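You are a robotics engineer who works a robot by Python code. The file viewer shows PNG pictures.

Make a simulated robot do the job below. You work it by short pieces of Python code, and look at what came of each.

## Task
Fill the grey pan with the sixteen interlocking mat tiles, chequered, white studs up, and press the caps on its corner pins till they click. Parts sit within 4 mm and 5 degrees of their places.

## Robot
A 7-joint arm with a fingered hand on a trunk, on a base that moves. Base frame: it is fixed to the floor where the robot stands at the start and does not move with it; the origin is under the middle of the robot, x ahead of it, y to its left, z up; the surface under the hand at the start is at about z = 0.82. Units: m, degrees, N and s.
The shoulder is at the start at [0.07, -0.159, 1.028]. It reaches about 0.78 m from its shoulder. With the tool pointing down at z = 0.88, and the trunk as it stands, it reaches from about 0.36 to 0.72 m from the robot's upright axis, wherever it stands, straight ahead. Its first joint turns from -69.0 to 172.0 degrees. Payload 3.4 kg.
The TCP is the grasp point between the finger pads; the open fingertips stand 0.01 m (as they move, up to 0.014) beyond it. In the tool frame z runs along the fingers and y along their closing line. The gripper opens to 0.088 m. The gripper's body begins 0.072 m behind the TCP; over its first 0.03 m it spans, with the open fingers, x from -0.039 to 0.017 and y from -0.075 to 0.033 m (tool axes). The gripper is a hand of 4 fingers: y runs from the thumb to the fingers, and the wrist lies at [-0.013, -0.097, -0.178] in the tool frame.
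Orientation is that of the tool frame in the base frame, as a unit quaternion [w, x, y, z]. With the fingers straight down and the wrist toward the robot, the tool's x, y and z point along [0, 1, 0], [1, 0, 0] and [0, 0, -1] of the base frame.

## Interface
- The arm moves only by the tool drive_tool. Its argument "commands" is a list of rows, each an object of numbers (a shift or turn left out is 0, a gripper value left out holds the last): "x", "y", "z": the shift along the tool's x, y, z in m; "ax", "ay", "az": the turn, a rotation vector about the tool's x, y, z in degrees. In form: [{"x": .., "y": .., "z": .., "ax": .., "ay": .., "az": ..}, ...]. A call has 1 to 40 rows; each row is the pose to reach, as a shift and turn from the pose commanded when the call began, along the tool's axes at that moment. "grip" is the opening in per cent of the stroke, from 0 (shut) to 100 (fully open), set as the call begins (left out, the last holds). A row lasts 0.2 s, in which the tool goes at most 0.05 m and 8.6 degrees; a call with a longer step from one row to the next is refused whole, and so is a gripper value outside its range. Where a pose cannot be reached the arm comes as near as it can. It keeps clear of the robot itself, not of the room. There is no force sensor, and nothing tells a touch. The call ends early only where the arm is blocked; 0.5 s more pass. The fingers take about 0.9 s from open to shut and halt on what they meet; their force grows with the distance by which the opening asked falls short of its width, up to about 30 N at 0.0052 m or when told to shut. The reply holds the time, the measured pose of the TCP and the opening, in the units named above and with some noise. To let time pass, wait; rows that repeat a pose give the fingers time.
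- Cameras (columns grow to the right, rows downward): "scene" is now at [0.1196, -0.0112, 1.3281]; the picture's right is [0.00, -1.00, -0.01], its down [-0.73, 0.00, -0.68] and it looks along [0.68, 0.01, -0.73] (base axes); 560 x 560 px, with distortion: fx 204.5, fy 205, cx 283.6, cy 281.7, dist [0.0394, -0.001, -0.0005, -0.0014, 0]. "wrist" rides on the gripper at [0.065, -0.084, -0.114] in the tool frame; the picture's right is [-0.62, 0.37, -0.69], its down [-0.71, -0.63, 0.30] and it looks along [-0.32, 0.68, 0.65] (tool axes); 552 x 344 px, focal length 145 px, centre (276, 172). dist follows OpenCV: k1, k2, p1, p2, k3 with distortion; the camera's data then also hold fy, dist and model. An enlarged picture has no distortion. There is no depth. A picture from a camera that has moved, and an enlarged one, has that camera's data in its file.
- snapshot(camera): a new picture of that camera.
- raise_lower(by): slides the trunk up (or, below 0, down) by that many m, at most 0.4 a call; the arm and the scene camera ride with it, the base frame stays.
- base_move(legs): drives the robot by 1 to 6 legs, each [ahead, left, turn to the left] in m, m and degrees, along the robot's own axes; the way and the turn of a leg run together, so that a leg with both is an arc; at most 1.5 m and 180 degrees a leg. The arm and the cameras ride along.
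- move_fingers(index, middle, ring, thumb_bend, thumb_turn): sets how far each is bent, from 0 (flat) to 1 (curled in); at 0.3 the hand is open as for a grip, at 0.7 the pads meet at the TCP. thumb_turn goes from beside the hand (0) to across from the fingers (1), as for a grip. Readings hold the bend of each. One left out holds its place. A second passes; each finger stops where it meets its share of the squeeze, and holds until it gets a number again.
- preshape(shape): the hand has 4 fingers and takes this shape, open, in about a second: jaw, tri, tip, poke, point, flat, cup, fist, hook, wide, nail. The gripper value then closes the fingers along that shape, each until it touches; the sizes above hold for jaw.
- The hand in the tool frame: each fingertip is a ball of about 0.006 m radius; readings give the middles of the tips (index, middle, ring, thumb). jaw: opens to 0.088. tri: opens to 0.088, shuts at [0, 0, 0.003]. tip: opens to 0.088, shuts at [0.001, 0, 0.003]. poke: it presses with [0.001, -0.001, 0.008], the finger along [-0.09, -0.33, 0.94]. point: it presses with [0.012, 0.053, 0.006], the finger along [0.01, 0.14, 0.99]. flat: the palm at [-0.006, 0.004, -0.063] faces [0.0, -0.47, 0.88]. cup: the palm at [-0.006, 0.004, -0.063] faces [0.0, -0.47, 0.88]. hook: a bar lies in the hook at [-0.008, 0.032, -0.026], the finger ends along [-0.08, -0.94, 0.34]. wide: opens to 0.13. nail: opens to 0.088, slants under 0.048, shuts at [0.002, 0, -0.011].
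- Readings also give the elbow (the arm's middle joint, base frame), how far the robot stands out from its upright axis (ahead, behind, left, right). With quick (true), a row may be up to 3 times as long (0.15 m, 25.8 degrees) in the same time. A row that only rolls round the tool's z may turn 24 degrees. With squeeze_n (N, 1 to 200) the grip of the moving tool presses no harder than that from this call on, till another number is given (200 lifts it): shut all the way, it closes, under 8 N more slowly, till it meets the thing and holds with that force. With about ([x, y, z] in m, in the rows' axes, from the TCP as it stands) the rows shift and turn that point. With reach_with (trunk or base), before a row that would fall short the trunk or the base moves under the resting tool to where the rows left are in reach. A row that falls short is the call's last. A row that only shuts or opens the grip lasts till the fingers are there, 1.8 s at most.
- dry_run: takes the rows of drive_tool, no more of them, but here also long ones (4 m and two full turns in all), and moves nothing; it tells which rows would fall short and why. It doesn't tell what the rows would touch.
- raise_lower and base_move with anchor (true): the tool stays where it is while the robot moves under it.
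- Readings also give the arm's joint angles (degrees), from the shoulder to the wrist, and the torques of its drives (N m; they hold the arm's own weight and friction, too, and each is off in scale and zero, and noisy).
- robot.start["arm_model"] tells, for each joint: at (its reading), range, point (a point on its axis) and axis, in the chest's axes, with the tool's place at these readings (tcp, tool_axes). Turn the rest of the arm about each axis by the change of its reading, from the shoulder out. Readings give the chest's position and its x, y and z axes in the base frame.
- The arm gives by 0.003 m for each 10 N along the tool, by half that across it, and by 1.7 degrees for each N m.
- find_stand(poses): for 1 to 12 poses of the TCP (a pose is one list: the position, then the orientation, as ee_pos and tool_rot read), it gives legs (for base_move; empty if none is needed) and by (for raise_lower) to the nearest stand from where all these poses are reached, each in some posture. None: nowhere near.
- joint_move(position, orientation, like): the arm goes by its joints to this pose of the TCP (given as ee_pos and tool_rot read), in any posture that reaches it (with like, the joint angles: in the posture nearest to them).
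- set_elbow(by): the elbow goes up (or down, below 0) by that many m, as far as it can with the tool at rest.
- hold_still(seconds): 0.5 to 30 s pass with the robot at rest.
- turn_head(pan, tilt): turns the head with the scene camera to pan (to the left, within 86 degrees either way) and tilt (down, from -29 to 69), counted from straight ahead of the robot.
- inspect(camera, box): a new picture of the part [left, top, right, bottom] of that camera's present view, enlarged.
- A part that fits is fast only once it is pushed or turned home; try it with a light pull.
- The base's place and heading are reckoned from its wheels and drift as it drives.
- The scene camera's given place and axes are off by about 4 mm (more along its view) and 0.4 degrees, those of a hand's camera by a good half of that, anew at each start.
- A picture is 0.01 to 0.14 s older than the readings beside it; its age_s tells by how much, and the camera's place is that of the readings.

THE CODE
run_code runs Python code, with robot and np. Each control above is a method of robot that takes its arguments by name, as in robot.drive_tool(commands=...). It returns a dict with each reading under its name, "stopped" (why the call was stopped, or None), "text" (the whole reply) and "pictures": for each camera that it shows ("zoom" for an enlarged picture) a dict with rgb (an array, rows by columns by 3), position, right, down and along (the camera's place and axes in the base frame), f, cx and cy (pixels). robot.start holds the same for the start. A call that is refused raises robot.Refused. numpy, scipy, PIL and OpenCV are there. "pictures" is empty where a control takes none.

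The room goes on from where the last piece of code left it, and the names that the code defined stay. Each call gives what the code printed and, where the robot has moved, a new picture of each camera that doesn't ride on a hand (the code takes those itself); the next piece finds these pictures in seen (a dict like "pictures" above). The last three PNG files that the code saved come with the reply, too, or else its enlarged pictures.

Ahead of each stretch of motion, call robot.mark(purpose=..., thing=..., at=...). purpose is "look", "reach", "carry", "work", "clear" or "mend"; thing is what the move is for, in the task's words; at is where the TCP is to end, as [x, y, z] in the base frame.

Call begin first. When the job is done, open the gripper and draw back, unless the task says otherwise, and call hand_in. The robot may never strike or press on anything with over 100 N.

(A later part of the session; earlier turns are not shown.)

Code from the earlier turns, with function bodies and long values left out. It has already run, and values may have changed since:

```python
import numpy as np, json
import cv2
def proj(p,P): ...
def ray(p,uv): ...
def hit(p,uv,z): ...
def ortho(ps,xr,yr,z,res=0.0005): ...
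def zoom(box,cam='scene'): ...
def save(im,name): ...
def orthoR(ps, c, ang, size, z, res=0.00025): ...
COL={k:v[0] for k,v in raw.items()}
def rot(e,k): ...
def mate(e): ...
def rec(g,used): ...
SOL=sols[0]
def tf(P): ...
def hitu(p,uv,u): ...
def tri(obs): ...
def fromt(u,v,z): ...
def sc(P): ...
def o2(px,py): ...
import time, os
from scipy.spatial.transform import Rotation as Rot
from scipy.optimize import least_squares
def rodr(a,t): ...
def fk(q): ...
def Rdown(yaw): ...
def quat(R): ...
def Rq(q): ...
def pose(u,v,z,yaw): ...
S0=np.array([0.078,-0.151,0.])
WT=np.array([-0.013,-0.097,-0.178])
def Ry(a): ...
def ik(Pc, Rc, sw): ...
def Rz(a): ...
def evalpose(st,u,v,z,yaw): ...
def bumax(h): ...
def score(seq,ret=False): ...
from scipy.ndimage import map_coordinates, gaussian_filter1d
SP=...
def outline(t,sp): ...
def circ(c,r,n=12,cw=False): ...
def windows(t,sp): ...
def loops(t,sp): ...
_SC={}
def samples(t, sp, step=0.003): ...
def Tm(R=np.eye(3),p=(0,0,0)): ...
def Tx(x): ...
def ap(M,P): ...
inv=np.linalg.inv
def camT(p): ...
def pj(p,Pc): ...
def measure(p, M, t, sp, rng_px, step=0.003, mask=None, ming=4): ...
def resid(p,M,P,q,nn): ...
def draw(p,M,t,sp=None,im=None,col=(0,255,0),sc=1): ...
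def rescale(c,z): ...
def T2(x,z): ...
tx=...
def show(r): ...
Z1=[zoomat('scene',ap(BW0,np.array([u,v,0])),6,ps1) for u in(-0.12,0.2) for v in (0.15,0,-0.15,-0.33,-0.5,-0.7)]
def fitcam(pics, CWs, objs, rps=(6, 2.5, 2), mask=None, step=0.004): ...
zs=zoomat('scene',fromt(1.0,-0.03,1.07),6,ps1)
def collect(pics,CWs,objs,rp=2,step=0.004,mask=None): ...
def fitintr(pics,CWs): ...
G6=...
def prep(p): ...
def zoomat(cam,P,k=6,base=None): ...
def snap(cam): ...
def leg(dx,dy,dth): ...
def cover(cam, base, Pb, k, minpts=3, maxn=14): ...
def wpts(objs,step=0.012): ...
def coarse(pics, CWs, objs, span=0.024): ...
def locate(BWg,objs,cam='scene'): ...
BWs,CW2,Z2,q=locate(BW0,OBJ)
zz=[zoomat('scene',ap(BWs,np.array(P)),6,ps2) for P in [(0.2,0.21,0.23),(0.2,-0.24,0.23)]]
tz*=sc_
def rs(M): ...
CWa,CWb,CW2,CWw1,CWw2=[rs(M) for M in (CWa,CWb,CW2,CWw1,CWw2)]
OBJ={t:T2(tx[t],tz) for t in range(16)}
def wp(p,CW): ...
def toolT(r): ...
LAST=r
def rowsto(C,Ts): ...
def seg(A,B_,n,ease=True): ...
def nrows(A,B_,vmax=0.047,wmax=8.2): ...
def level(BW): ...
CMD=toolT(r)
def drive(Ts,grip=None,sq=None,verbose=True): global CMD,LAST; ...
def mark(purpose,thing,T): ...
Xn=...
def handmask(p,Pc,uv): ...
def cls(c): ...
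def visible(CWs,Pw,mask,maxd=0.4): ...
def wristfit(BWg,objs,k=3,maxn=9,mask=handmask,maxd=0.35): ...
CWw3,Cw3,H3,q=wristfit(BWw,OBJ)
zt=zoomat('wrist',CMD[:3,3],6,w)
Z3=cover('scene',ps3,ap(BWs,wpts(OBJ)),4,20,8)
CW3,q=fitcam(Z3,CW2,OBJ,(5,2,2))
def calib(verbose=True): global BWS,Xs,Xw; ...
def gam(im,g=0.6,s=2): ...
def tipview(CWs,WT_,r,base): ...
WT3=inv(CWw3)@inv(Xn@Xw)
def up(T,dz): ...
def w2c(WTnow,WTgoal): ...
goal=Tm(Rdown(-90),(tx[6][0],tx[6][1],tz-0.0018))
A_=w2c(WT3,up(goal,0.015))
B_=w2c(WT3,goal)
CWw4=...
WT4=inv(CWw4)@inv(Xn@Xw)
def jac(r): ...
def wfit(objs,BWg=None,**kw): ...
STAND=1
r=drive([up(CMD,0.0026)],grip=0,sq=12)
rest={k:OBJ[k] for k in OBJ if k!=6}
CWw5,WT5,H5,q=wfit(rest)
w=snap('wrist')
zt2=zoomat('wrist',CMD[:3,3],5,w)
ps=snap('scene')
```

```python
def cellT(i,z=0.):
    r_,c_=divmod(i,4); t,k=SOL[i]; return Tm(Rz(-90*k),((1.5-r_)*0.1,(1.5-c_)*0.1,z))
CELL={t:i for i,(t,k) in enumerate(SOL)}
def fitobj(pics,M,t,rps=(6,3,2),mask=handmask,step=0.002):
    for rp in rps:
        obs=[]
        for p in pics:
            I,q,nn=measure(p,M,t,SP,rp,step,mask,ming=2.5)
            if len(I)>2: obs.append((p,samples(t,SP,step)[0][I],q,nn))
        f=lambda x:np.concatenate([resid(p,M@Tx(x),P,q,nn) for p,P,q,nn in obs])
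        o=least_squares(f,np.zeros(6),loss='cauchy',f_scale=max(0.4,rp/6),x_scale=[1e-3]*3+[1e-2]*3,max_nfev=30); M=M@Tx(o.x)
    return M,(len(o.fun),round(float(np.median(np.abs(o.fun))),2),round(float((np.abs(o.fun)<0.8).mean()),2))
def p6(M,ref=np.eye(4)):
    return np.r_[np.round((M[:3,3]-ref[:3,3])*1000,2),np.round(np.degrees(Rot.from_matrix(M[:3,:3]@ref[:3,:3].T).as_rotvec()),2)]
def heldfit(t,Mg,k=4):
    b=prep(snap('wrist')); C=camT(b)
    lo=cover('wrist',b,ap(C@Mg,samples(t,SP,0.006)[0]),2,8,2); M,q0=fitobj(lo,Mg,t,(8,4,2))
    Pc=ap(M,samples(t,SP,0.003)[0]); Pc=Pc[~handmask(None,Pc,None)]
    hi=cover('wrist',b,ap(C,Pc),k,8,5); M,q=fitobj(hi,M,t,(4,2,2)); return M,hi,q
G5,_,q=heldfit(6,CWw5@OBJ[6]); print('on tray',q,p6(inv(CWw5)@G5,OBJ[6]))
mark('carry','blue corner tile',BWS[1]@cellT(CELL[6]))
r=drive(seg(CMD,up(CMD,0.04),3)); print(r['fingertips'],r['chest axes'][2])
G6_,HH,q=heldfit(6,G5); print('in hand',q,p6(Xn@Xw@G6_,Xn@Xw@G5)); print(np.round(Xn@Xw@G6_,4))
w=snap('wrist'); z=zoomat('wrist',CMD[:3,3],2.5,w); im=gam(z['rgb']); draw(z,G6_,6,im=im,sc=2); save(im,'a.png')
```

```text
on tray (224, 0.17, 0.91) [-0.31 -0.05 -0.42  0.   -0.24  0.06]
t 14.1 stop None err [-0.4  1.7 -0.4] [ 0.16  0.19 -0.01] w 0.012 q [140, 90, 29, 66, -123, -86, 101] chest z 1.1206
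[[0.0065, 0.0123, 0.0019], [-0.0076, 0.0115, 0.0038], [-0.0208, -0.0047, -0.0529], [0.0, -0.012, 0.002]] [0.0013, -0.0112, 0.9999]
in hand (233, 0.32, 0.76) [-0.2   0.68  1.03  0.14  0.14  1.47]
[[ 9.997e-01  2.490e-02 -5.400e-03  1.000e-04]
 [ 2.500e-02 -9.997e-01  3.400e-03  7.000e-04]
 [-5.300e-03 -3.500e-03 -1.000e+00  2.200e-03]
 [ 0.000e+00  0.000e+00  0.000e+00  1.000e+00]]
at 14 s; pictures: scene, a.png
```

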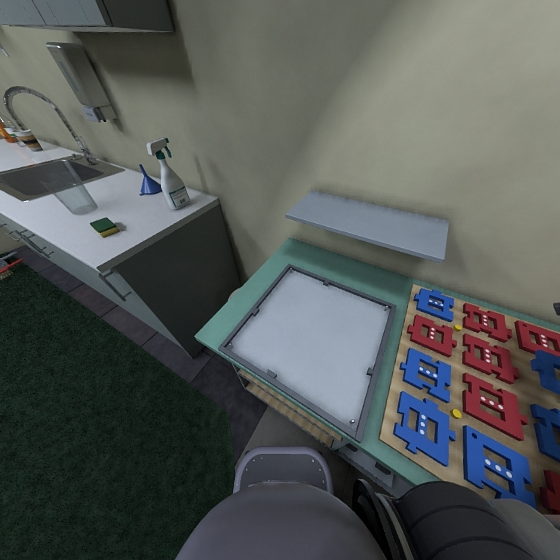

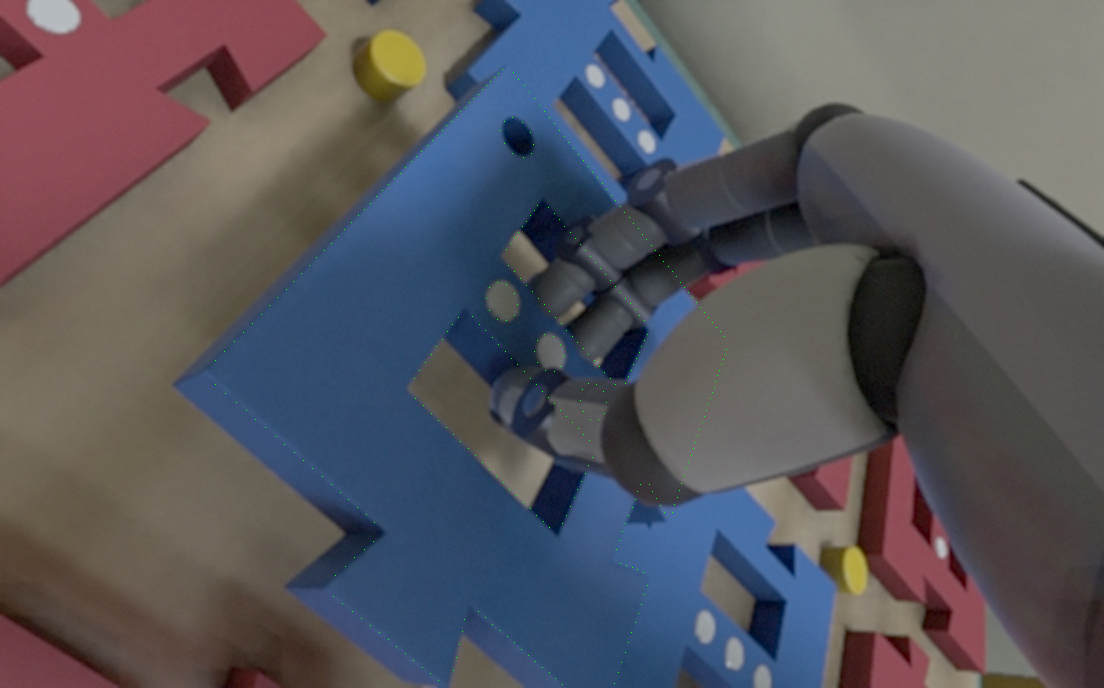

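```python
print(r['text'])
zt3=zoomat('wrist',CMD[:3,3],5,w); save(gam(zt3['rgb']),'a.png')
CWw6,WT6,H6,q=wfit(rest); ps=snap('scene'); save(tipview(CW3,WT6,r,ps),'b.png')
Zs=[zoomat('scene',CMD[:3,3],6,ps)]
Ms,q=fitobj(Zs,CW3@inv(CWw6)@G6_,6,(4,2,2),mask=None); print(q,p6(inv(CW3)@Ms,inv(CWw6)@G6_))
```

```text
t: 14.1
ee_pos: [0.8437, -0.472, 0.8859]
tool_rot: [-0.002, 0.999, -0.051, 0.0]
grip_width: 0.012
shape: tri
bend: [0.65, 0.65, 1.0, 0.64, 1.0]
fingertips: [[0.0065, 0.0123, 0.0019], [-0.0076, 0.0115, 0.0038], [-0.0208, -0.0047, -0.0529], [0.0, -0.012, 0.002]]
joint angles: [140.5, 89.8, 28.9, 65.9, -122.9, -85.9, 100.7]
joint torques: [6.1, -10.53, 5.68, -0.32, -0.45, -0.17, -0.02]
elbow: [0.5528, -0.3346, 1.1112]
joints allow a turn about the tool's z of: [30.0, -120.0]
trunk travel left (down, up): [-0.739, 0.101]
robot x, y, heading: [0.2759, 0.0253, 24.4]
stands out: [0.436, 0.259, 0.249, 0.723]
chest position: [0.282, 0.0112, 1.1206]
chest axes: [[0.9106, 0.4133, 0.0034], [-0.4133, 0.9105, 0.0108], [0.0013, -0.0112, 0.9999]]
head pan, tilt: [0.1, 47.6]
mm/px 0.10082374523454496
(123, 0.1, 0.99) [-1.94  2.79  3.55  0.55 -0.47 -0.33]
at 14 s; pictures: a.png, b.png
```

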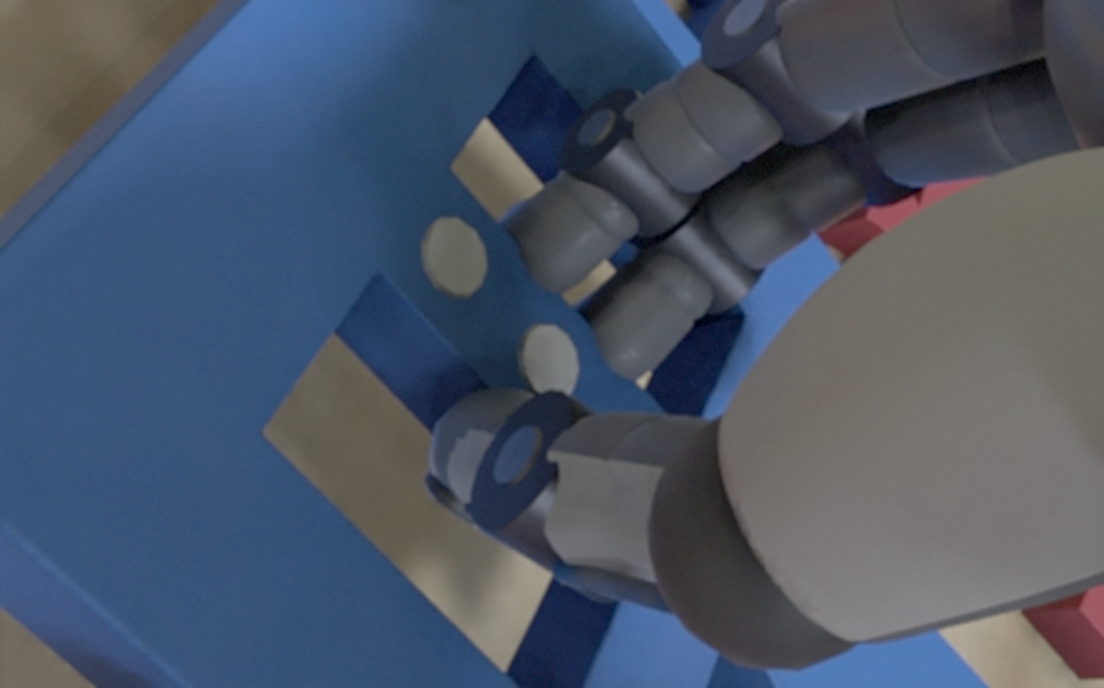

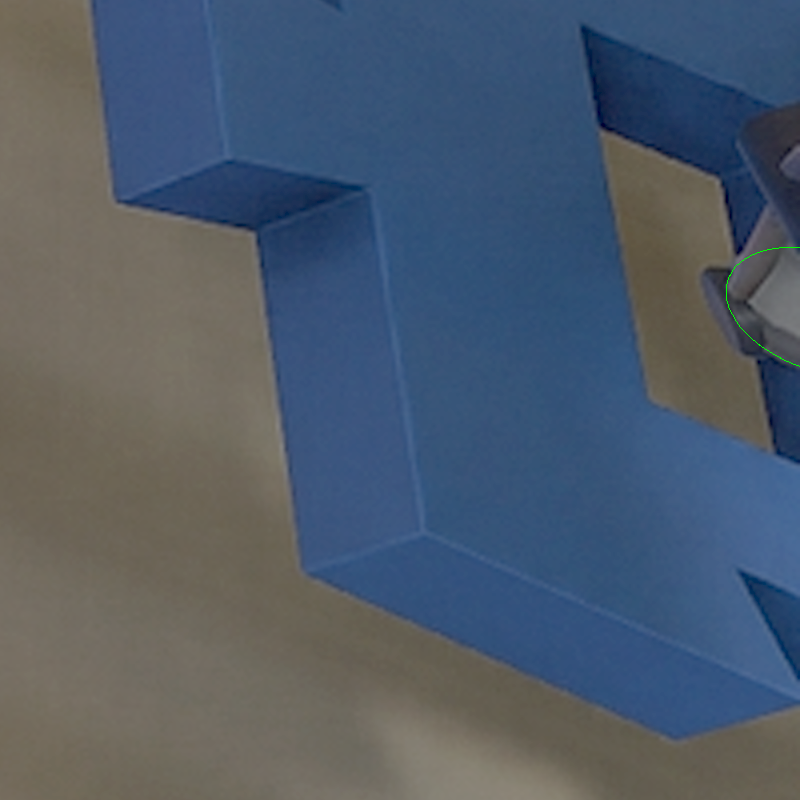

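```python
def cropoff(CWs,WT_,r,base):
    z=zoomat('scene',r['ee_pos'],6,base); us=[(pj(z,ap(CWs@WT_,np.array(r['fingertips'][i])))+0.5)*4-0.5 for i in (0,1,3)]
    return z,np.clip(np.mean(us,0).astype(int),400,2240-400)-400
z,o=cropoff(CW3,WT6,r,ps)
def nobs(p): 
    q=dict(p); q.pop('dist',None); return q
for a,b in [((700,272),(427,480)),((745,353),(468,520))]:
    X,e=tri([(wp(z,CW3),(np.array(a)+o+0.5)/4-0.5),(wp(zt3,CWw6),(np.array(b)+0.5)/2-0.5)]); print(np.round(ap(inv(WT6),X)*1000,1),e)
im=gam(Z3[2]['rgb'],0.6,1)
a=gam(zs['rgb'][400:560,90:210],0.5,5); b=gam(zz[0]['rgb'][230:390,230:350],0.5,5); c=gam(zs['rgb'][280:440,130:250],0.5,5)
save(np.hstack([a,b,c]),'a.png')
```

```text
[  3.3 -17.1   6.9] [array([1. , 0.2]), array([-1. ,  0.8])]
[ -4.2 -15.5   7.9] [array([-3.1, -0.7]), array([ 3. , -2.3])]
at 14 s; pictures: a.png
```

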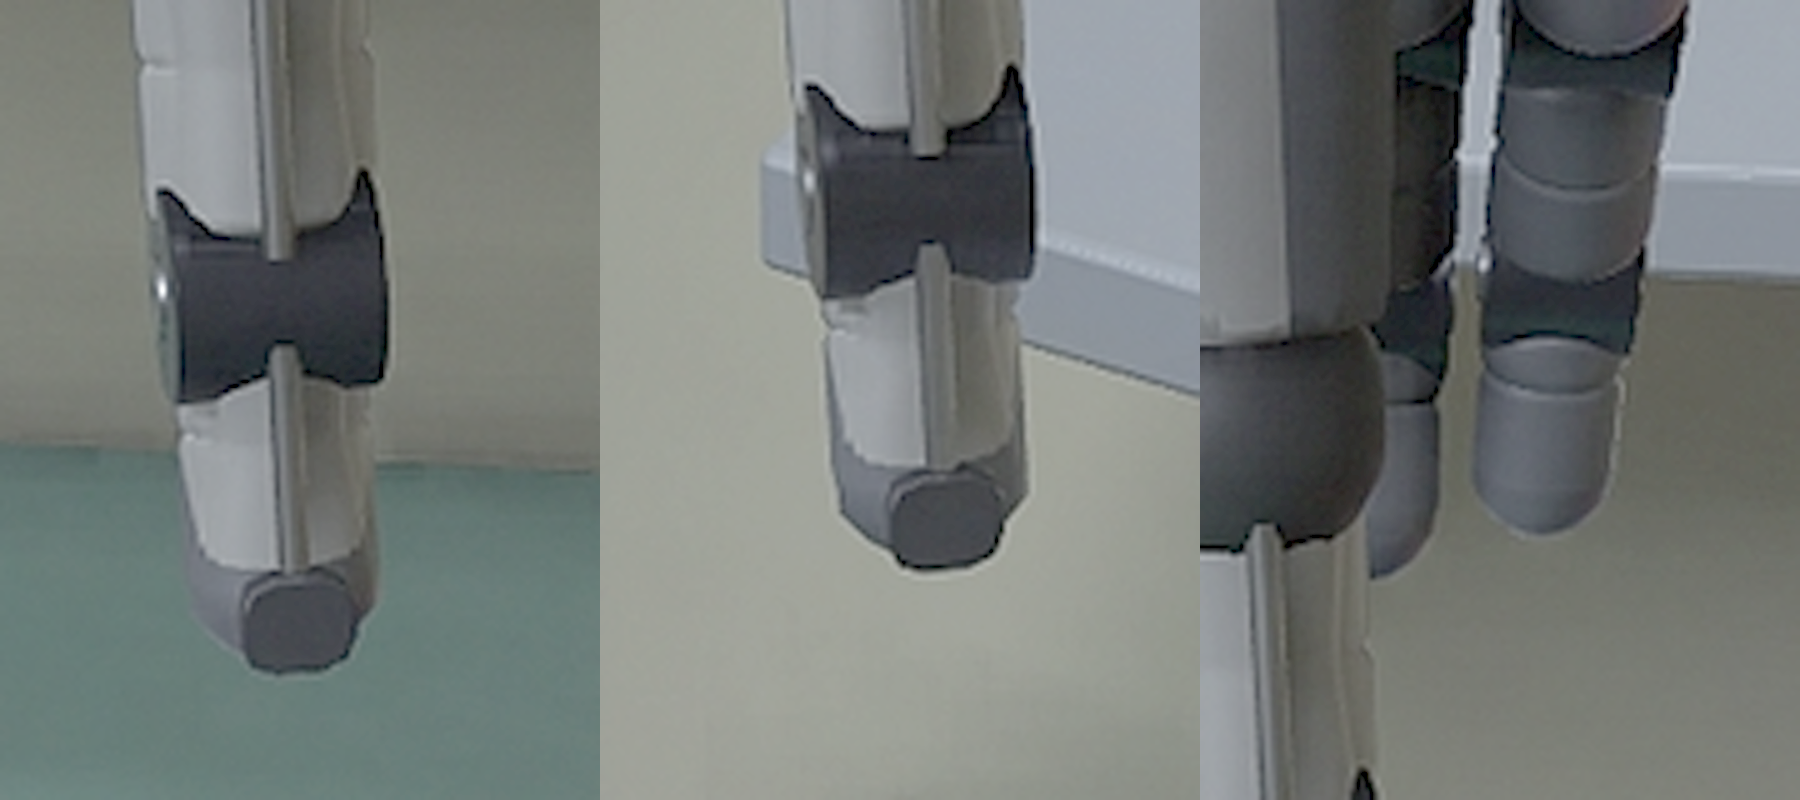

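```python
def onplane(p,uv,xv,M=None):
    M=Xn@Xw if M is None else M
    d=M[:3,:3]@np.array([(uv[0]-p['cx'])/p['f'],(uv[1]-p['cy'])/p['f'],1]); o=M[:3,3]; return np.round((o+d*(xv-o[0])/d[0])*1000,1)
print('open 28%: thumb IP',onplane(zt,np.array([468,545])/2,0.0085),'index DIP',onplane(zt,np.array([624,36])/2,0.0135))
print('closed: thumb IP',onplane(zt3,np.array([518,455])/2,0.0085),'index DIP',onplane(zt3,np.array([597,128])/2,0.0135),'index PIP',onplane(zt3,np.array([740,15])/2,0.014))
```

```text
open 28%: thumb IP [  8.5 -29.  -16.1] index DIP [13.5 26.9 -6.8]
closed: thumb IP [  8.5 -22.  -15.9] index DIP [13.5 21.2 -6.8] index PIP [ 14.   31.9 -23.9]
at 14 s; pictures: none, as the robot has not moved
```

```python
SP['ph']=0.013; SP['pi']=0.2002
OCC={}
def occ(t):
    if t not in OCC:
        half=0.22 if t=='pan' else 0.066; res_=0.0001; n=int(2*half/res_); im=np.zeros((n,n),np.uint8)
        Ls=loops(t,SP); tp=lambda l:np.round(((l[:,::-1]+half)/res_-0.5)*16).astype(np.int32)
        cv2.fillPoly(im,[tp(Ls[0])],1,shift=4)
        for l in Ls[1:]: cv2.fillPoly(im,[tp(l)],0,shift=4)
        sd=(cv2.distanceTransform(1-im,cv2.DIST_L2,5)-cv2.distanceTransform(im,cv2.DIST_L2,5))*res_
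        OCC[t]=(sd,half,res_)
    return OCC[t]
def sdist(t,xy):
    sd,half,res_=occ(t); i=np.floor((xy+half)/res_).astype(int); ok=((i>=0)&(i<sd.shape[0])).all(1); out=np.full(len(xy),1.); out[ok]=sd[i[ok,0],i[ok,1]]; return out
def thick(t,sp=None): sp=sp or SP; return sp['ph'] if t=='pan' else sp['th']
def samp2(t,sp,step):
    P,T,N=samples(t,sp,step); n=len(_SC[(t,step)][0])
    return np.vstack([P,P[:n]-[0,0,thick(t,sp)]]),np.vstack([T,T[:n]]),np.vstack([N,N[:n]]),n,len(P)
def usable(t,Ms,step,mask,maxd=9):
    # Ms: {name: object->camera}
    P,T,N,n,nt=samp2(t,SP,step); M=Ms[t]; Pc=ap(M,P); ok=(Pc[:,2]>0.025)&(np.linalg.norm(Pc,axis=1)<maxd)
    o=inv(M)[:3,3]; vw=o-P; vw/=np.linalg.norm(vw,axis=1)[:,None]; face=(vw*N).sum(1); isb=np.arange(len(P))>=nt; poly=isb|(np.arange(len(P))<n)
    ok&=~(isb&(face<0.12)); ok&=~(poly&~isb&(face>-0.01)&(face<0.12))
    if t=='pan': ok&=~(isb&(np.abs(P[:,:2]).max(1)>0.205))
    for t2,M2 in Ms.items():
        Mi=inv(M2); o2=Mi[:3,3]; Q=ap(Mi,Pc)
        if t2!='pan' and t!='pan' and np.linalg.norm(M2[:3,3]-M[:3,3])>0.2: continue
        for lv in (0,-0.33,-0.66,-1):
            z=lv*thick(t2); lam=(z-o2[2])/(Q[:,2]-o2[2]); front=Q[:,2]<z-0.002
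            X=o2[:2]+(Q[:,:2]-o2[:2])*lam[:,None]; ok&=~(front&(sdist(t2,X)<(0.0002 if t2==t else 0.0012)))
        if t2!=t:
            Q2=ap(Mi,ap(M,P+N*0.0016)); ok&=~(poly&(Q2[:,2]<0.002)&(Q2[:,2]>-0.0145)&(sdist(t2,Q2[:,:2])<0.0004))
    if mask is not None: ok[ok]&=~mask(None,Pc[ok],None)
    return P[ok],T[ok],N[ok],np.nonzero(ok)[0]
def meas2(p,M,t,P,T,N,rp,ming=2.5):
    h,w=p['rgb'].shape[:2]; uv=pj(p,ap(M,P))
    I=np.nonzero((uv[:,0]>rp+6)&(uv[:,0]<w-rp-7)&(uv[:,1]>rp+6)&(uv[:,1]<h-rp-7))[0]
    if len(I)==0: return I,None,None,None
    uv=uv[I]; tt=pj(p,ap(M,P[I]+1e-4*T[I]))-uv; tt/=np.linalg.norm(tt,axis=1)[:,None]; nn=np.stack([-tt[:,1],tt[:,0]],1)
    nn*=np.sign(((pj(p,ap(M,P[I]+1e-4*N[I]))-uv)*nn).sum(1))[:,None]
    s=np.arange(-rp-4,rp+4.01,0.25); a=np.array([-1.5,-0.5,0.5,1.5])
    G=uv[:,None,None,:]+nn[:,None,None,:]*s[None,:,None,None]+tt[:,None,None,:]*a[None,None,:,None]
    if 'f32' not in p: p['f32']=p['rgb'].astype(np.float32)
    pr=cv2.remap(p['f32'],G[...,0].reshape(len(I),-1).astype(np.float32),G[...,1].reshape(len(I),-1).astype(np.float32),cv2.INTER_CUBIC).reshape(len(I),len(s),4,3).mean(2)
    g=np.linalg.norm(gaussian_filter1d(pr,2.8,axis=1,order=1),axis=2)*4
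    lm=np.zeros_like(g,bool); lm[:,1:-1]=(g[:,1:-1]>=g[:,:-2])&(g[:,1:-1]>g[:,2:]); lm&=(np.abs(s)<=rp)[None]&(g>ming)
    lm&=cls(np.roll(pr,12,axis=1))['g' if t=='pan' else COL[t]]
    scv=np.where(lm,np.sqrt(g)*np.exp(-0.5*(s/(0.7*rp))**2)[None],0); j=scv.argmax(1); good=scv.max(1)>0; ar=np.arange(len(I)); j=np.clip(j,1,len(s)-2)
    den=g[ar,j-1]-2*g[ar,j]+g[ar,j+1]; ds=0.5*(g[ar,j-1]-g[ar,j+1])/np.where(np.abs(den)<1e-9,-1,den)
    q=uv+nn*(s[j]+0.25*ds)[:,None]; wt=np.clip(g[ar,j]/12,0.2,1)
    return I[good],q[good],nn[good],wt[good]
def gather(pics,Ms,names,rp,step,mask,maxd=9):
    obs=[]
    for t in names:
        P,T,N,idx=usable(t,Ms,step,mask,maxd)
        if len(P)==0: continue
        for p in pics:
            I,q,nn,wt=meas2(p,Ms[t],t,P,T,N,rp)
            if len(I)>1: obs.append((p,t,P[I],q,nn,wt,idx[I]))
    return obs
def stat(e): return (len(e),round(float(np.median(np.abs(e))),2),round(float((np.abs(e)<0.8).mean()),2))
def fitgroup(pics,Ms,names,rps,step=0.003,mask=None,maxd=9):
    # moves the named objects together (6 dof, camera frame); returns the move
    Dt=np.eye(4); Ms=dict(Ms)
    for rp in rps:
        obs=gather(pics,Ms,names,rp,step,mask,maxd)
        Pc=np.concatenate([ap(Ms[o[1]],o[2]) for o in obs]); q=np.concatenate([(o[3]-[o[0]['cx'],o[0]['cy']]) for o in obs]); ff=np.concatenate([np.full(len(o[2]),o[0]['f']) for o in obs]); nn=np.concatenate([o[4] for o in obs]); wt=np.concatenate([o[5] for o in obs])
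        c=Pc.mean(0); Dx=lambda x:Tm(p=c)@Tx(x)@Tm(p=-c)
        def f(x): X=ap(Dx(x),Pc); return ((X[:,:2]/X[:,2:]*ff[:,None]-q)*nn).sum(1)*wt
        o=least_squares(f,np.zeros(6),loss='cauchy',f_scale=max(0.3,rp/7),x_scale=[1e-3]*3+[1e-2]*3,max_nfev=30); D=Dx(o.x); Dt=D@Dt
        for t in names: Ms[t]=D@Ms[t]
    return Dt,stat(o.fun/wt)
# refit the static model (scene views + near hand views), with thicknesses and pan size
VIEWS=[(Z1,CWb,None),(Z2,CW2,None),(Z3,CW3,None),(H3,CWw3,handmask),(G6,CWw1,handmask)]
keys=['th','ph','pi','po','w0','w1','wl','sr','h','hr']
for it in range(2):
    OB=[gather(pics,{t:cw@M for t,M in OBJ.items()},list(OBJ),2,0.004,mk) for pics,cw,mk in VIEWS]; nv=len(VIEWS)
    def un(x):
        sp=dict(SP); sp.update({k:SP[k]+x[6*nv+49+i] for i,k in enumerate(keys)}); y=x[6*nv:]
        ob={t:T2(tx[t]+y[1+3*t:4+3*t],tz+y[0]) for t in range(16)}; ob['pan']=np.eye(4); return sp,ob,[v[1]@Tx(x[6*i:6*i+6]) for i,v in enumerate(VIEWS)]
    def f(x,split=False):
        sp,ob,cs=un(x); S={t:samp2(t,sp,0.004)[0] for t in ob}
        out=[np.concatenate([resid(p,c@ob[t],S[t][I],q,nn)*wt for p,t,_,q,nn,wt,I in O]) for O,c in zip(OB,cs)]
        return out if split else np.concatenate(out+[[(sp['pi']+sp['po']-0.2004-0.2130)*0]])
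    o=least_squares(f,np.zeros(6*nv+49+len(keys)),loss='cauchy',f_scale=0.3,x_scale=1e-3,max_nfev=10); sp,ob,cs=un(o.x)
    print([stat(e) for e in f(o.x,True)],{k:round(sp[k]*1000,2) for k in keys},round((tz+o.x[6*nv])*1000,2))
    SP=sp; tx=tx+o.x[6*nv+1:6*nv+49].reshape(16,3); tz+=o.x[6*nv]; OBJ=ob; VIEWS=[(v[0],c,v[2]) for v,c in zip(VIEWS,cs)]; OCC.clear()
print(np.round(tx*[1000,1000,57.3],2).tolist())
```

```text
[(13664, 0.11, 0.99), (6282, 0.12, 0.98), (6846, 0.11, 0.98), (1641, 0.25, 0.94), (4189, 0.24, 0.95)] {'th': np.float64(13.48), 'ph': np.float64(13.14), 'pi': np.float64(200.48), 'po': np.float64(213.65), 'w0': np.float64(7.98), 'w1': np.float64(29.06), 'wl': np.float64(22.08), 'sr': np.float64(4.11), 'h': np.float64(49.7), 'hr': np.float64(4.91)} 7.71
[(13622, 0.11, 0.99), (6266, 0.12, 0.98), (6820, 0.11, 0.98), (1643, 0.25, 0.94), (4186, 0.24, 0.95)] {'th': np.float64(13.49), 'ph': np.float64(13.07), 'pi': np.float64(200.45), 'po': np.float64(213.7), 'w0': np.float64(7.98), 'w1': np.float64(29.06), 'wl': np.float64(22.08), 'sr': np.float64(4.11), 'h': np.float64(49.7), 'hr': np.float64(4.91)} 7.88
[[282.62, -321.79, -0.0], [282.81, -453.0, 0.02], [282.65, -584.04, -0.01], [282.72, -715.07, 0.01], [151.63, -321.84, -0.01], [151.62, -452.97, 0.01], [151.58, -583.99, -0.0], [151.52, -715.02, -0.01], [20.54, -321.8, 0.01], [20.54, -452.94, -0.01], [20.6, -584.05, 0.0], [20.49, -715.02, -0.01], [-110.55, -321.85, 0.02], [-110.48, -452.96, 0.0], [-110.5, -584.05, -0.02], [-110.67, -714.95, -0.01]]
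at 14 s; pictures: none, as the robot has not moved
```

```python
SP.update(h=0.04965,th=0.0134,ph=0.0132,pi=0.2004,w0=0.008,w1=0.029,wl=0.022); OCC.clear()
for t in range(16): tx[t]=[0.08605+(1.5-t//4)*0.13105,-0.5184+(1.5-t%4)*0.13105,0]
tz=0.0079; OBJ={t:T2(tx[t],tz) for t in range(16)}; OBJ['pan']=np.eye(4)
def guessCW(C,cam): return inv(C@(Xw if cam=='wrist' else Xs))@BWS[STAND]
def wlook(held=None,G=None,k=4,maxd=0.3,CWg=None,skip=()):
    b=prep(snap('wrist')); C=camT(b); CWs=guessCW(C,'wrist') if CWg is None else CWg
    c=inv(CWs)[:3,3]; st=[t for t in OBJ if t!=held and (t=='pan' or np.linalg.norm(OBJ[t][:3,3]-c)<maxd+0.15)]; ref=[t for t in st if t not in skip]
    def MS(): 
        Ms={t:CWs@OBJ[t] for t in st}
        if held is not None: Ms[held]=G
        return Ms
    lo=[prep(robot.inspect(camera='wrist',box=bx)['pictures']['zoom']) for bx in ([0,0,290,181],[0,163,290,344],[170,20,446,192],[170,172,446,344])]
    if held is not None: D,qh=fitgroup(lo,MS(),[held],(8,4,2),0.003,handmask); G=D@G
    D,q0=fitgroup(lo,MS(),ref,(9,4,2),0.005,handmask,maxd+0.15); CWs=D@CWs
    Ms=MS(); pts=np.concatenate([ap(Ms[t],usable(t,Ms,0.004,handmask,maxd)[0]) for t in Ms])
    hi=cover('wrist',b,ap(C,pts),k,8,14); qh=None
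    if held is not None: D,qh=fitgroup(hi,MS(),[held],(4,2,2),0.002,handmask); G=D@G
    D,q=fitgroup(hi,MS(),ref,(4,2,2),0.003,handmask,maxd+0.15); CWs=D@CWs
    return dict(CW=CWs,C=C,G=G,WT=inv(CWs)@inv(Xn@Xw),pics=hi,lo=lo,q=(q,qh),Ms=MS(),W=None if held is None else inv(CWs)@G,base=b)
def planar(pics,Ms,t,rps=(3,2),mask=None,step=0.002,prior=None):
    Ms=dict(Ms); tot=np.zeros(3); M0=Ms[t]
    for rp in rps:
        obs=gather(pics,Ms,[t],rp,step,mask)
        if sum(len(o[2]) for o in obs)<12: return M0,None
        f=lambda x:np.concatenate([resid(o[0],M0@T2(x,0),o[2],o[3],o[4])*o[5] for o in obs]+[x/np.array([1,1,20])/(prior or 1.)])
        o=least_squares(f,tot,loss='cauchy',f_scale=0.3,x_scale=[1e-3,1e-3,1e-2]); tot=o.x; Ms[t]=M0@T2(tot,0)
    return Ms[t],stat(o.fun)
def slook(held=None,Wh=None,focus=None):
    b=snap('scene'); C=camT(b); CWs=guessCW(C,'scene'); st=[t for t in OBJ if t!=held]
    def MS():
        Ms={t:CWs@OBJ[t] for t in st}
        if held is not None: Ms[held]=CWs@Wh
        return Ms
    Pw=wpts({t:OBJ[t] for t in st})
    if focus is not None: Pw=Pw[np.linalg.norm(Pw[:,:2]-focus[:2],axis=1)<0.45]
    hi=cover('scene',b,ap(BWS[STAND],Pw),5,15,9)
    if held is not None: hi=[zoomat('scene',ap(BWS[STAND],Wh[:3,3]),6,b)]+hi
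    D,q=fitgroup(hi,MS(),st,(6,3,2),0.004); CWs=D@CWs; out=dict(CW=CWs,C=C,pics=hi,q=q,Ms=MS())
    if held is not None:
        M,qh=planar(hi,MS(),held,(4,2,2)); out.update(W=inv(CWs)@M,qh=qh)
    return out
t0=time.time(); lk=wlook(6,G6_); print(time.time()-t0,lk['q'],len(lk['pics']),p6(lk['W'],OBJ[6]),p6(Xn@Xw@lk['G'],Tm(Rdown(-90).T)))
sk=slook(6,lk['W']); print(sk['q'],sk['qh'],p6(sk['W'],OBJ[6]))
# hand spheres for clearance checks
HS=np.array([(-0.013,-0.097,-0.178,0.045),(-0.011,-0.055,-0.125,0.045),(-0.01,-0.02,-0.085,0.04),(-0.01,0.02,-0.055,0.03),(0.068,-0.09,-0.12,0.026),(0.045,-0.10,-0.14,0.02)])
def clearance(WT_):
    c=ap(WT_,HS[:,:3]); lo=np.array([0.20,-0.241,0.215]); hi=np.array([0.41,0.222,0.233])
    sh=np.linalg.norm(np.maximum(0,np.maximum(lo-c,c-hi)),axis=1)-HS[:,3]
    return sh.min(),(0.398-c[:,0]-HS[:,3]).min(),(c[:,1]+0.825-HS[:,3]).min()
def shoulderW(r=None):
    r=r or LAST; return ap(inv(BWS[STAND]),np.array(r['chest position'])+np.array(r['chest axes']).T@S0)
def yawof(WT_): return np.degrees(np.arctan2(WT_[1,1],WT_[0,1]))
def swing(A,B_,dyaw,rmin=0.32,N=60,bulge=None):
    # dense tool path (world) from A to B_, turning by dyaw; the wrist keeps rmin from the shoulder
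    S=shoulderW(); wa=ap(A,WT); wb=ap(B_,WT); s=np.linspace(0,1,N)
    rv=Rot.from_matrix((Rz(dyaw)@A[:3,:3]).T@B_[:3,:3]).as_rotvec()
    mid=(wa+wb)/2-S; d=(wb-wa)*[1,1,0]; n=np.array([d[1],-d[0],0]); n/=max(np.linalg.norm(n),1e-9); n*=np.sign(n@mid)
    lim=min(rmin,np.linalg.norm(wa-S)-0.002,np.linalg.norm(wb-S)-0.002)
    for b in (np.arange(0,0.3,0.01) if bulge is None else [bulge]):
        Wp=wa+(wb-wa)*s[:,None]+n*(b*np.sin(np.pi*s))[:,None]
        if np.linalg.norm(Wp-S,axis=1).min()>=lim: break
    out=[]
    for a,w_ in zip(s,Wp):
        R=Rz(dyaw*a)@A[:3,:3]@Rot.from_rotvec(rv*a).as_matrix(); out.append(Tm(R,w_-R@WT))
    return out
def timed(path,vmax=0.046,wmax=8.2,slow_end=True,maxn=40):
    # resample a dense path into rows within the step limits, gentle at both ends
    c=[0]
    for a,b in zip(path[:-1],path[1:]): c.append(c[-1]+max(np.linalg.norm(a[:3,3]-b[:3,3])/vmax,np.degrees(Rot.from_matrix(a[:3,:3].T@b[:3,:3]).magnitude())/wmax,1e-6))
    c=np.array(c); tot=c[-1]; n=int(np.ceil(tot+(1.3 if slow_end else 0.6))); st=np.ones(n); st[0]=0.55
    if slow_end and n>2: st[-1]=0.4; st[-2]=0.8
    while st.sum()<tot: st=np.insert(st,1,1.)
    at=np.cumsum(st)/st.sum()*tot; out=[]
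    for a in at:
        i=min(np.searchsorted(c,a-1e-9),len(c)-1); i=max(i,1); f_=(a-c[i-1])/(c[i]-c[i-1]); A,B_=path[i-1],path[i]
        out.append(Tm(A[:3,:3]@Rot.from_rotvec(Rot.from_matrix(A[:3,:3].T@B_[:3,:3]).as_rotvec()*f_).as_matrix(),A[:3,3]*(1-f_)+B_[:3,3]*f_))
    return out
TG=Xn@Xw@lk['G']   # tile in tool
Wnow=inv(BWS[1])@CMD; goalT=up(cellT(CELL[6]),0.0134+0.02)@inv(TG)
path=swing(Wnow,goalT,180-1.4); Ts=[BWS[1]@T for T in timed(path)]
print(len(Ts),np.round(np.min([clearance(T) for T in path],0),3),np.round(shoulderW(),3)); print([np.round(T[:3,3],3).tolist() for T in path[::10]])
print(robot.dry_run(commands=rowsto(CMD,Ts))['text'])
```

```text
17.910245656967163 ((1702, 0.25, 0.91), (304, 0.29, 0.86)) 10 [ 0.18 -0.08 39.23  0.83 -1.51 -1.42] [0.28 0.28 1.94 0.73 1.44 1.44]
(6971, 0.14, 0.98) (392, 0.18, 0.94) [ 1.02 -0.29 39.25  0.83 -1.51 -1.23]
24 [0.059 0.152 0.19 ] [-0.314 -0.253  0.281]
[[0.152, -0.585, 0.048], [0.166, -0.468, 0.046], [0.159, -0.33, 0.044], [0.122, -0.186, 0.042], [0.051, -0.049, 0.04], [-0.049, 0.068, 0.037]]
would fall short: row 24 (row 24: the arm would meet the robot's body; short by 0.008 m and 195.0 degrees; another posture of the arm reaches the last pose; with reach_with the robot looks for a place from which the rows are in reach)
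fingertips at the last pose, as now bent (base frame): [[0.616, 0.303, 0.869], [0.63, 0.301, 0.868], [0.641, 0.283, 0.925], [0.621, 0.278, 0.87]]
at 14 s; pictures: scene, 220_zoom.png, 221_zoom.png, 222_zoom.png
```

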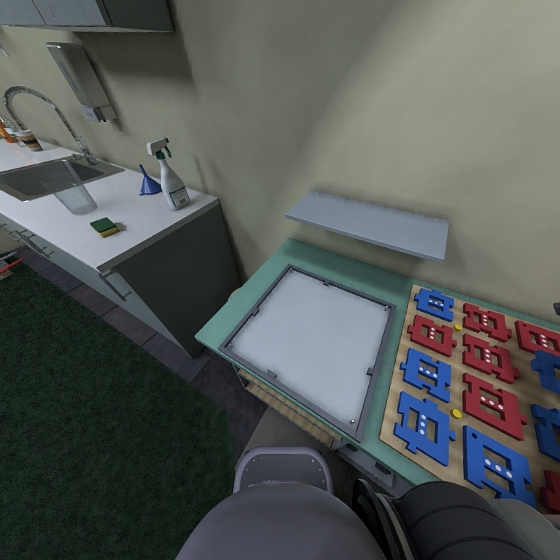

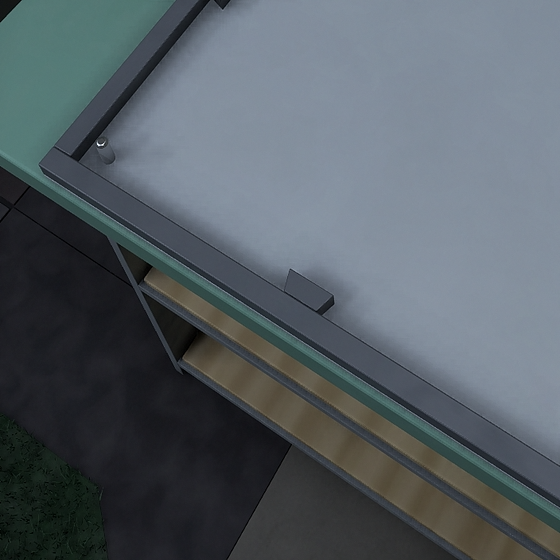

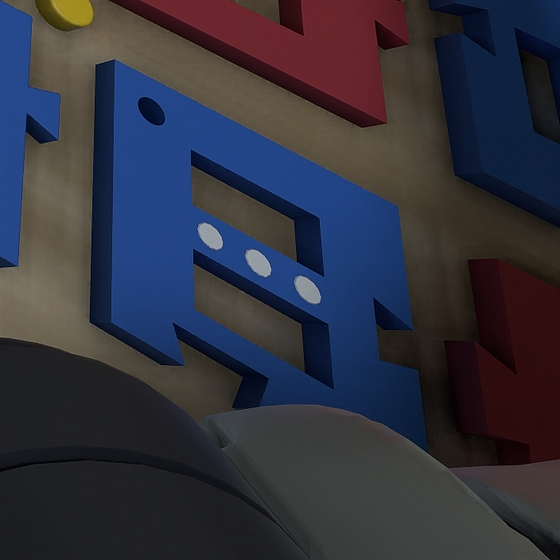

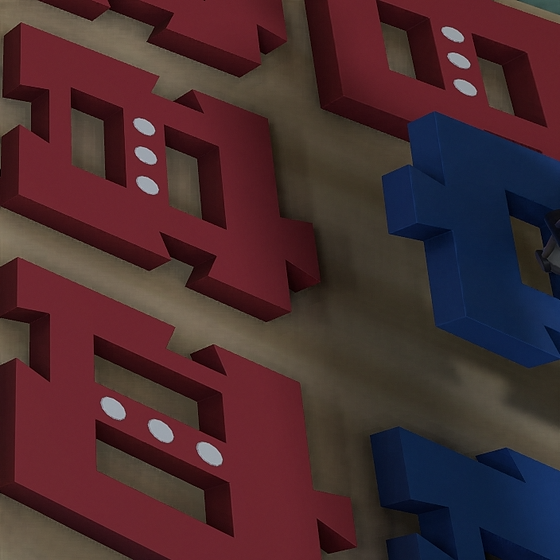

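```python
def rowsto(C,Ts):
    out=[]; prev=np.zeros(3)
    for T in Ts:
        D=inv(C)@T; rv=np.degrees(Rot.from_matrix(D[:3,:3]).as_rotvec()); a=np.linalg.norm(rv)
        if a>90:
            alt=rv*(a-360)/a
            if np.linalg.norm(alt-prev)<np.linalg.norm(rv-prev): rv=alt
        prev=rv
        out.append(dict(x=float(D[0,3]),y=float(D[1,3]),z=float(D[2,3]),ax=float(rv[0]),ay=float(rv[1]),az=float(rv[2])))
    return out
print(robot.dry_run(commands=rowsto(CMD,Ts))['text'])
def mosaic(pics,box,f=600):
    # box in base-picture pixels of the hand camera
    s=f/145.3; W=int((box[2]-box[0])*s); H=int((box[3]-box[1])*s); cx=(275.5-box[0])*s; cy=(171.5-box[1])*s
    out=np.zeros((H,W,3),np.uint8); X,Y=np.meshgrid(np.arange(W),np.arange(H))
    for p in pics:
        u=((X-cx)/f*p['f']+p['cx']).astype(np.float32); v=((Y-cy)/f*p['f']+p['cy']).astype(np.float32); h,w=p['rgb'].shape[:2]
        m=(u>=0)&(u<=w-1)&(v>=0)&(v<=h-1); out[m]=cv2.remap(p['rgb'],u,v,cv2.INTER_CUBIC)[m]
    return dict(rgb=(255*(out/255.)**0.6).astype(np.uint8),f=f,cx=cx,cy=cy)
def resplot(lk,names,box=(150,90,370,290),f=800,mag=15):
    m=mosaic(lk['lo']+lk['pics'],box,f); im=m['rgb']
    for p,t,P,q,nn,wt,I in gather(lk['pics'],lk['Ms'],names,3,0.002,handmask,0.4):
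        e=-resid(p,lk['Ms'][t],P,q,nn); uv=pj(m,ap(lk['Ms'][t],P))
        for a,b in zip(uv,uv+nn*(e*mag)[:,None]): cv2.line(im,tuple(np.round(a).astype(int)),tuple(np.round(b).astype(int)),(255,255,0),1); im[int(np.clip(round(a[1]),0,im.shape[0]-1)),int(np.clip(round(a[0]),0,im.shape[1]-1))]=(255,0,0)
    return im
save(resplot(lk,list(lk['Ms'])),'a.png')
```

```text
every row is in reach
fingertips at the last pose, as now bent (base frame): [[0.616, 0.303, 0.869], [0.63, 0.301, 0.868], [0.641, 0.283, 0.925], [0.621, 0.278, 0.87]]
at 14 s; pictures: scene, a.png
```

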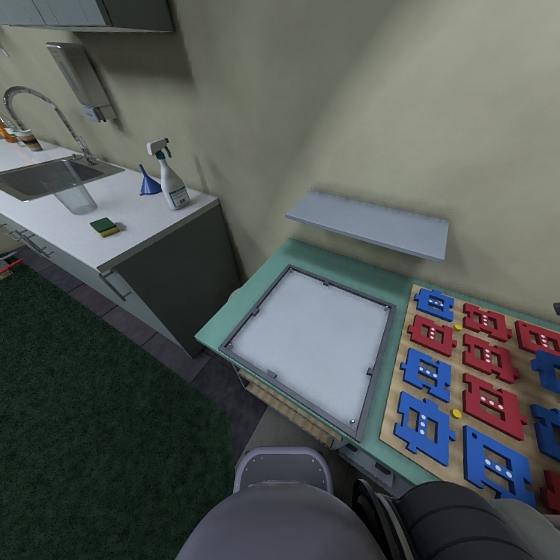

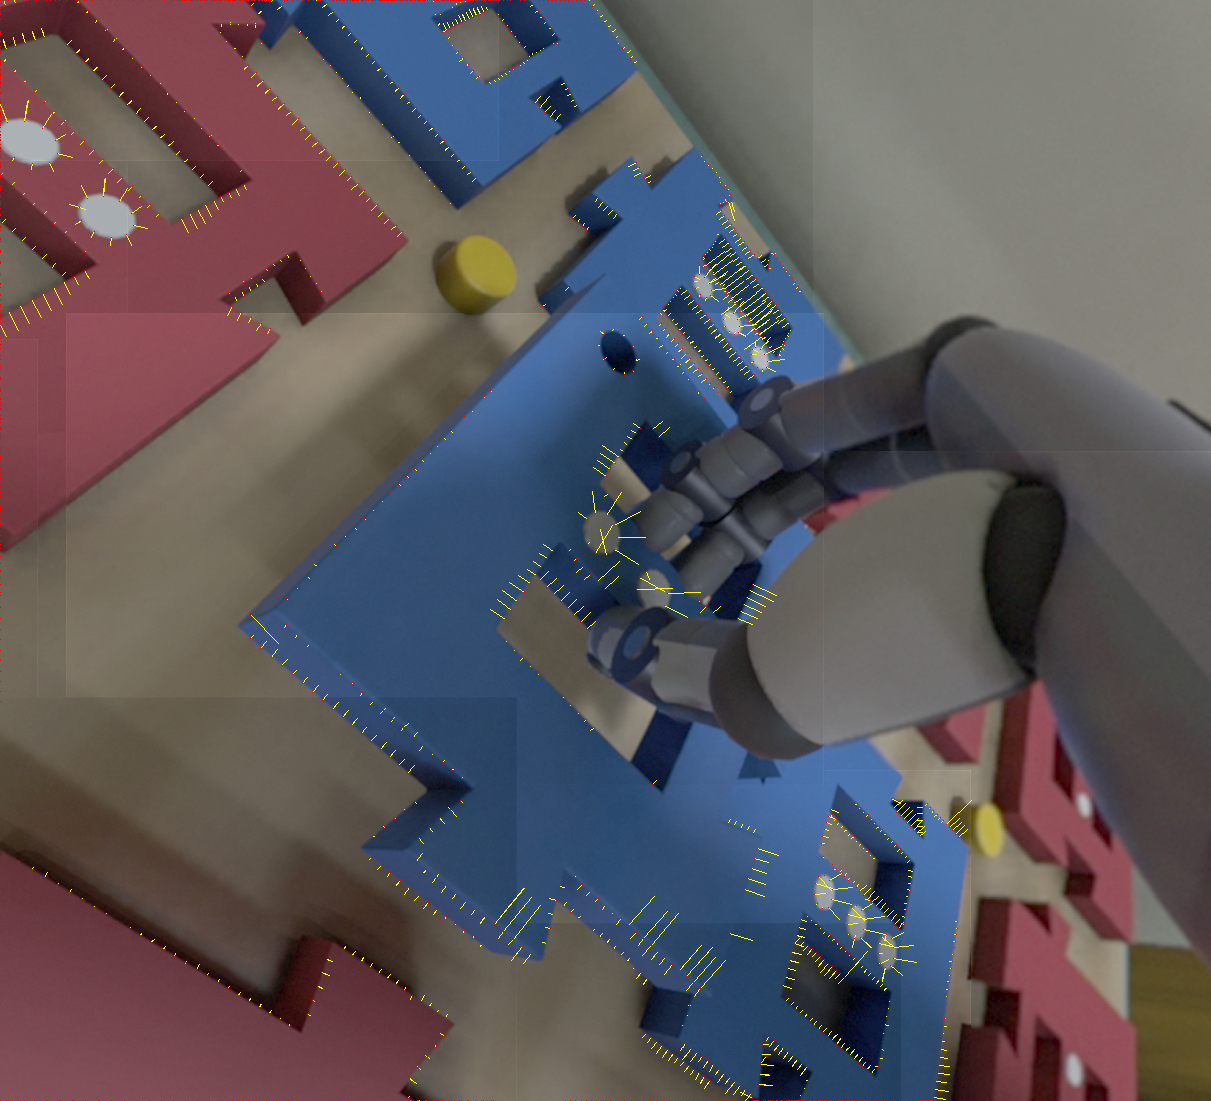

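```python
zA=zoomat('wrist',CMD[:3,3],5,snap('wrist'))
r=robot.hold_still(seconds=1.0); LAST=r; print(r['fingertips'],r['grip_width'])
zB=prep(robot.inspect(camera='wrist',box=[float(v) for v in np.r_[(276-(zA['cx']+0.5)*145.3/zA['f']),(172-(zA['cy']+0.5)*145.3/zA['f']),(276-(zA['cx']+0.5-552)*145.3/zA['f']),(172-(zA['cy']+0.5-344)*145.3/zA['f'])]])['pictures']['zoom'])
print(zA['cx'],zB['cx'],zA['cy'],zB['cy'])
def studc(p):
    im=p['rgb'].astype(float); m=(im[...,0]>0.75*im[...,2])&(im.sum(2)>130); m[:100]=0; m[160:]=0; m[:,:200]=0; m[:,248:]=0
    ys,xs=np.nonzero(m); return np.round([xs.mean()-p['cx'],ys.mean()-p['cy'],len(xs)],2)
print(studc(zA),studc(zB))
save(np.vstack([gam(zA['rgb'],0.6,1.5),gam(zB['rgb'],0.6,1.5)]),'a.png')
```

```text
[[0.0065, 0.0123, 0.0019], [-0.0076, 0.0115, 0.0038], [-0.0201, -0.0042, -0.0561], [0.0, -0.012, 0.002]] 0.012
308.0 308.0 52.0 52.0
[-80.43  74.44 947.  ] [-80.94  75.16 901.  ]
at 15 s; pictures: scene, a.png
```

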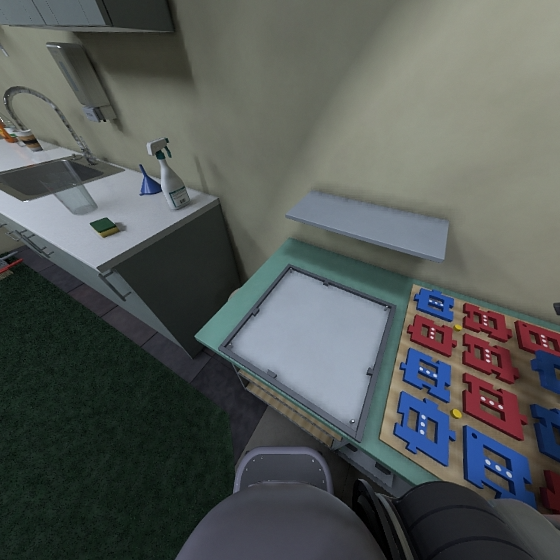

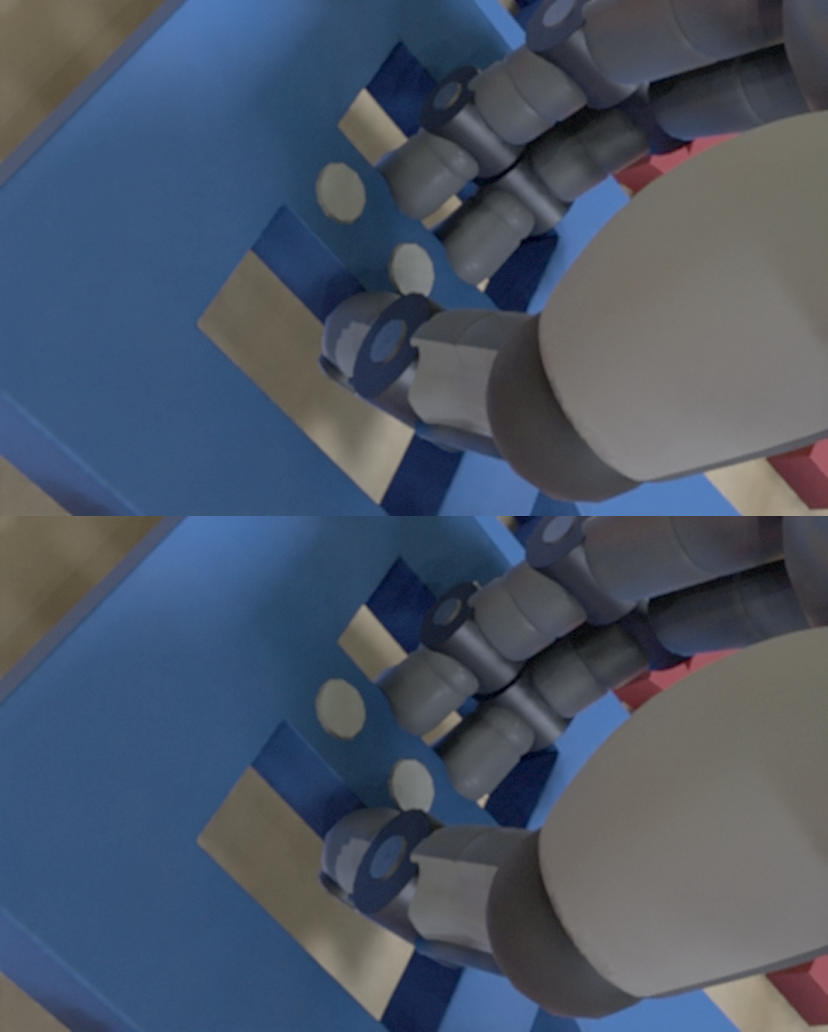

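```python
goalT=up(cellT(CELL[6]),0.0134+0.017)@inv(TG)
path=swing(Wnow,goalT,180-1.4); Ts=[BWS[1]@T for T in timed(path)]
mark('carry','blue corner tile',BWS[1]@cellT(CELL[6]))
r=drive(Ts); print(r['fingertips'],r['elbow'],r['chest axes'][2])
del OBJ[6]
lk=wlook(6,lk['G']); print(lk['q'],len(lk['pics']),p6(lk['W'],cellT(CELL[6])),p6(Xn@Xw@lk['G'],Tm(Rdown(-90).T)))
sk=slook(6,lk['W'],cellT(CELL[6])[:3,3]); print(sk['q'],sk['qh'],p6(sk['W'],cellT(CELL[6])))
save(resplot(lk,list(lk['Ms']),box=(60,40,400,344),f=520),'a.png'); save(gam(sk['pics'][0]['rgb']),'b.png')
```

```text
t 20.9 stop None err [-1.1  3.3 -0.1] [-0.15 -0.12 -0.01] w 0.0124 q [117, 12, 48, 112, -119, -20, 60] chest z 1.1208
[[0.0068, 0.0111, 0.0028], [-0.0069, 0.0102, 0.0031], [-0.0201, -0.0042, -0.0561], [0.0, -0.012, 0.002]] [0.6609, -0.0225, 1.2308] [0.0014, -0.0095, 1.0]
((156, 0.21, 0.84), (268, 0.24, 0.87)) 3 [-0.64  2.7  31.21 -0.31 -2.24 -1.51] [ 0.6   0.09  1.41  0.86 -0.42  2.54]
(1543, 0.23, 0.88) (837, 0.17, 0.97) [-0.86  2.59 31.2  -0.32 -2.24 -1.27]
at 21 s; pictures: scene, a.png, b.png
```

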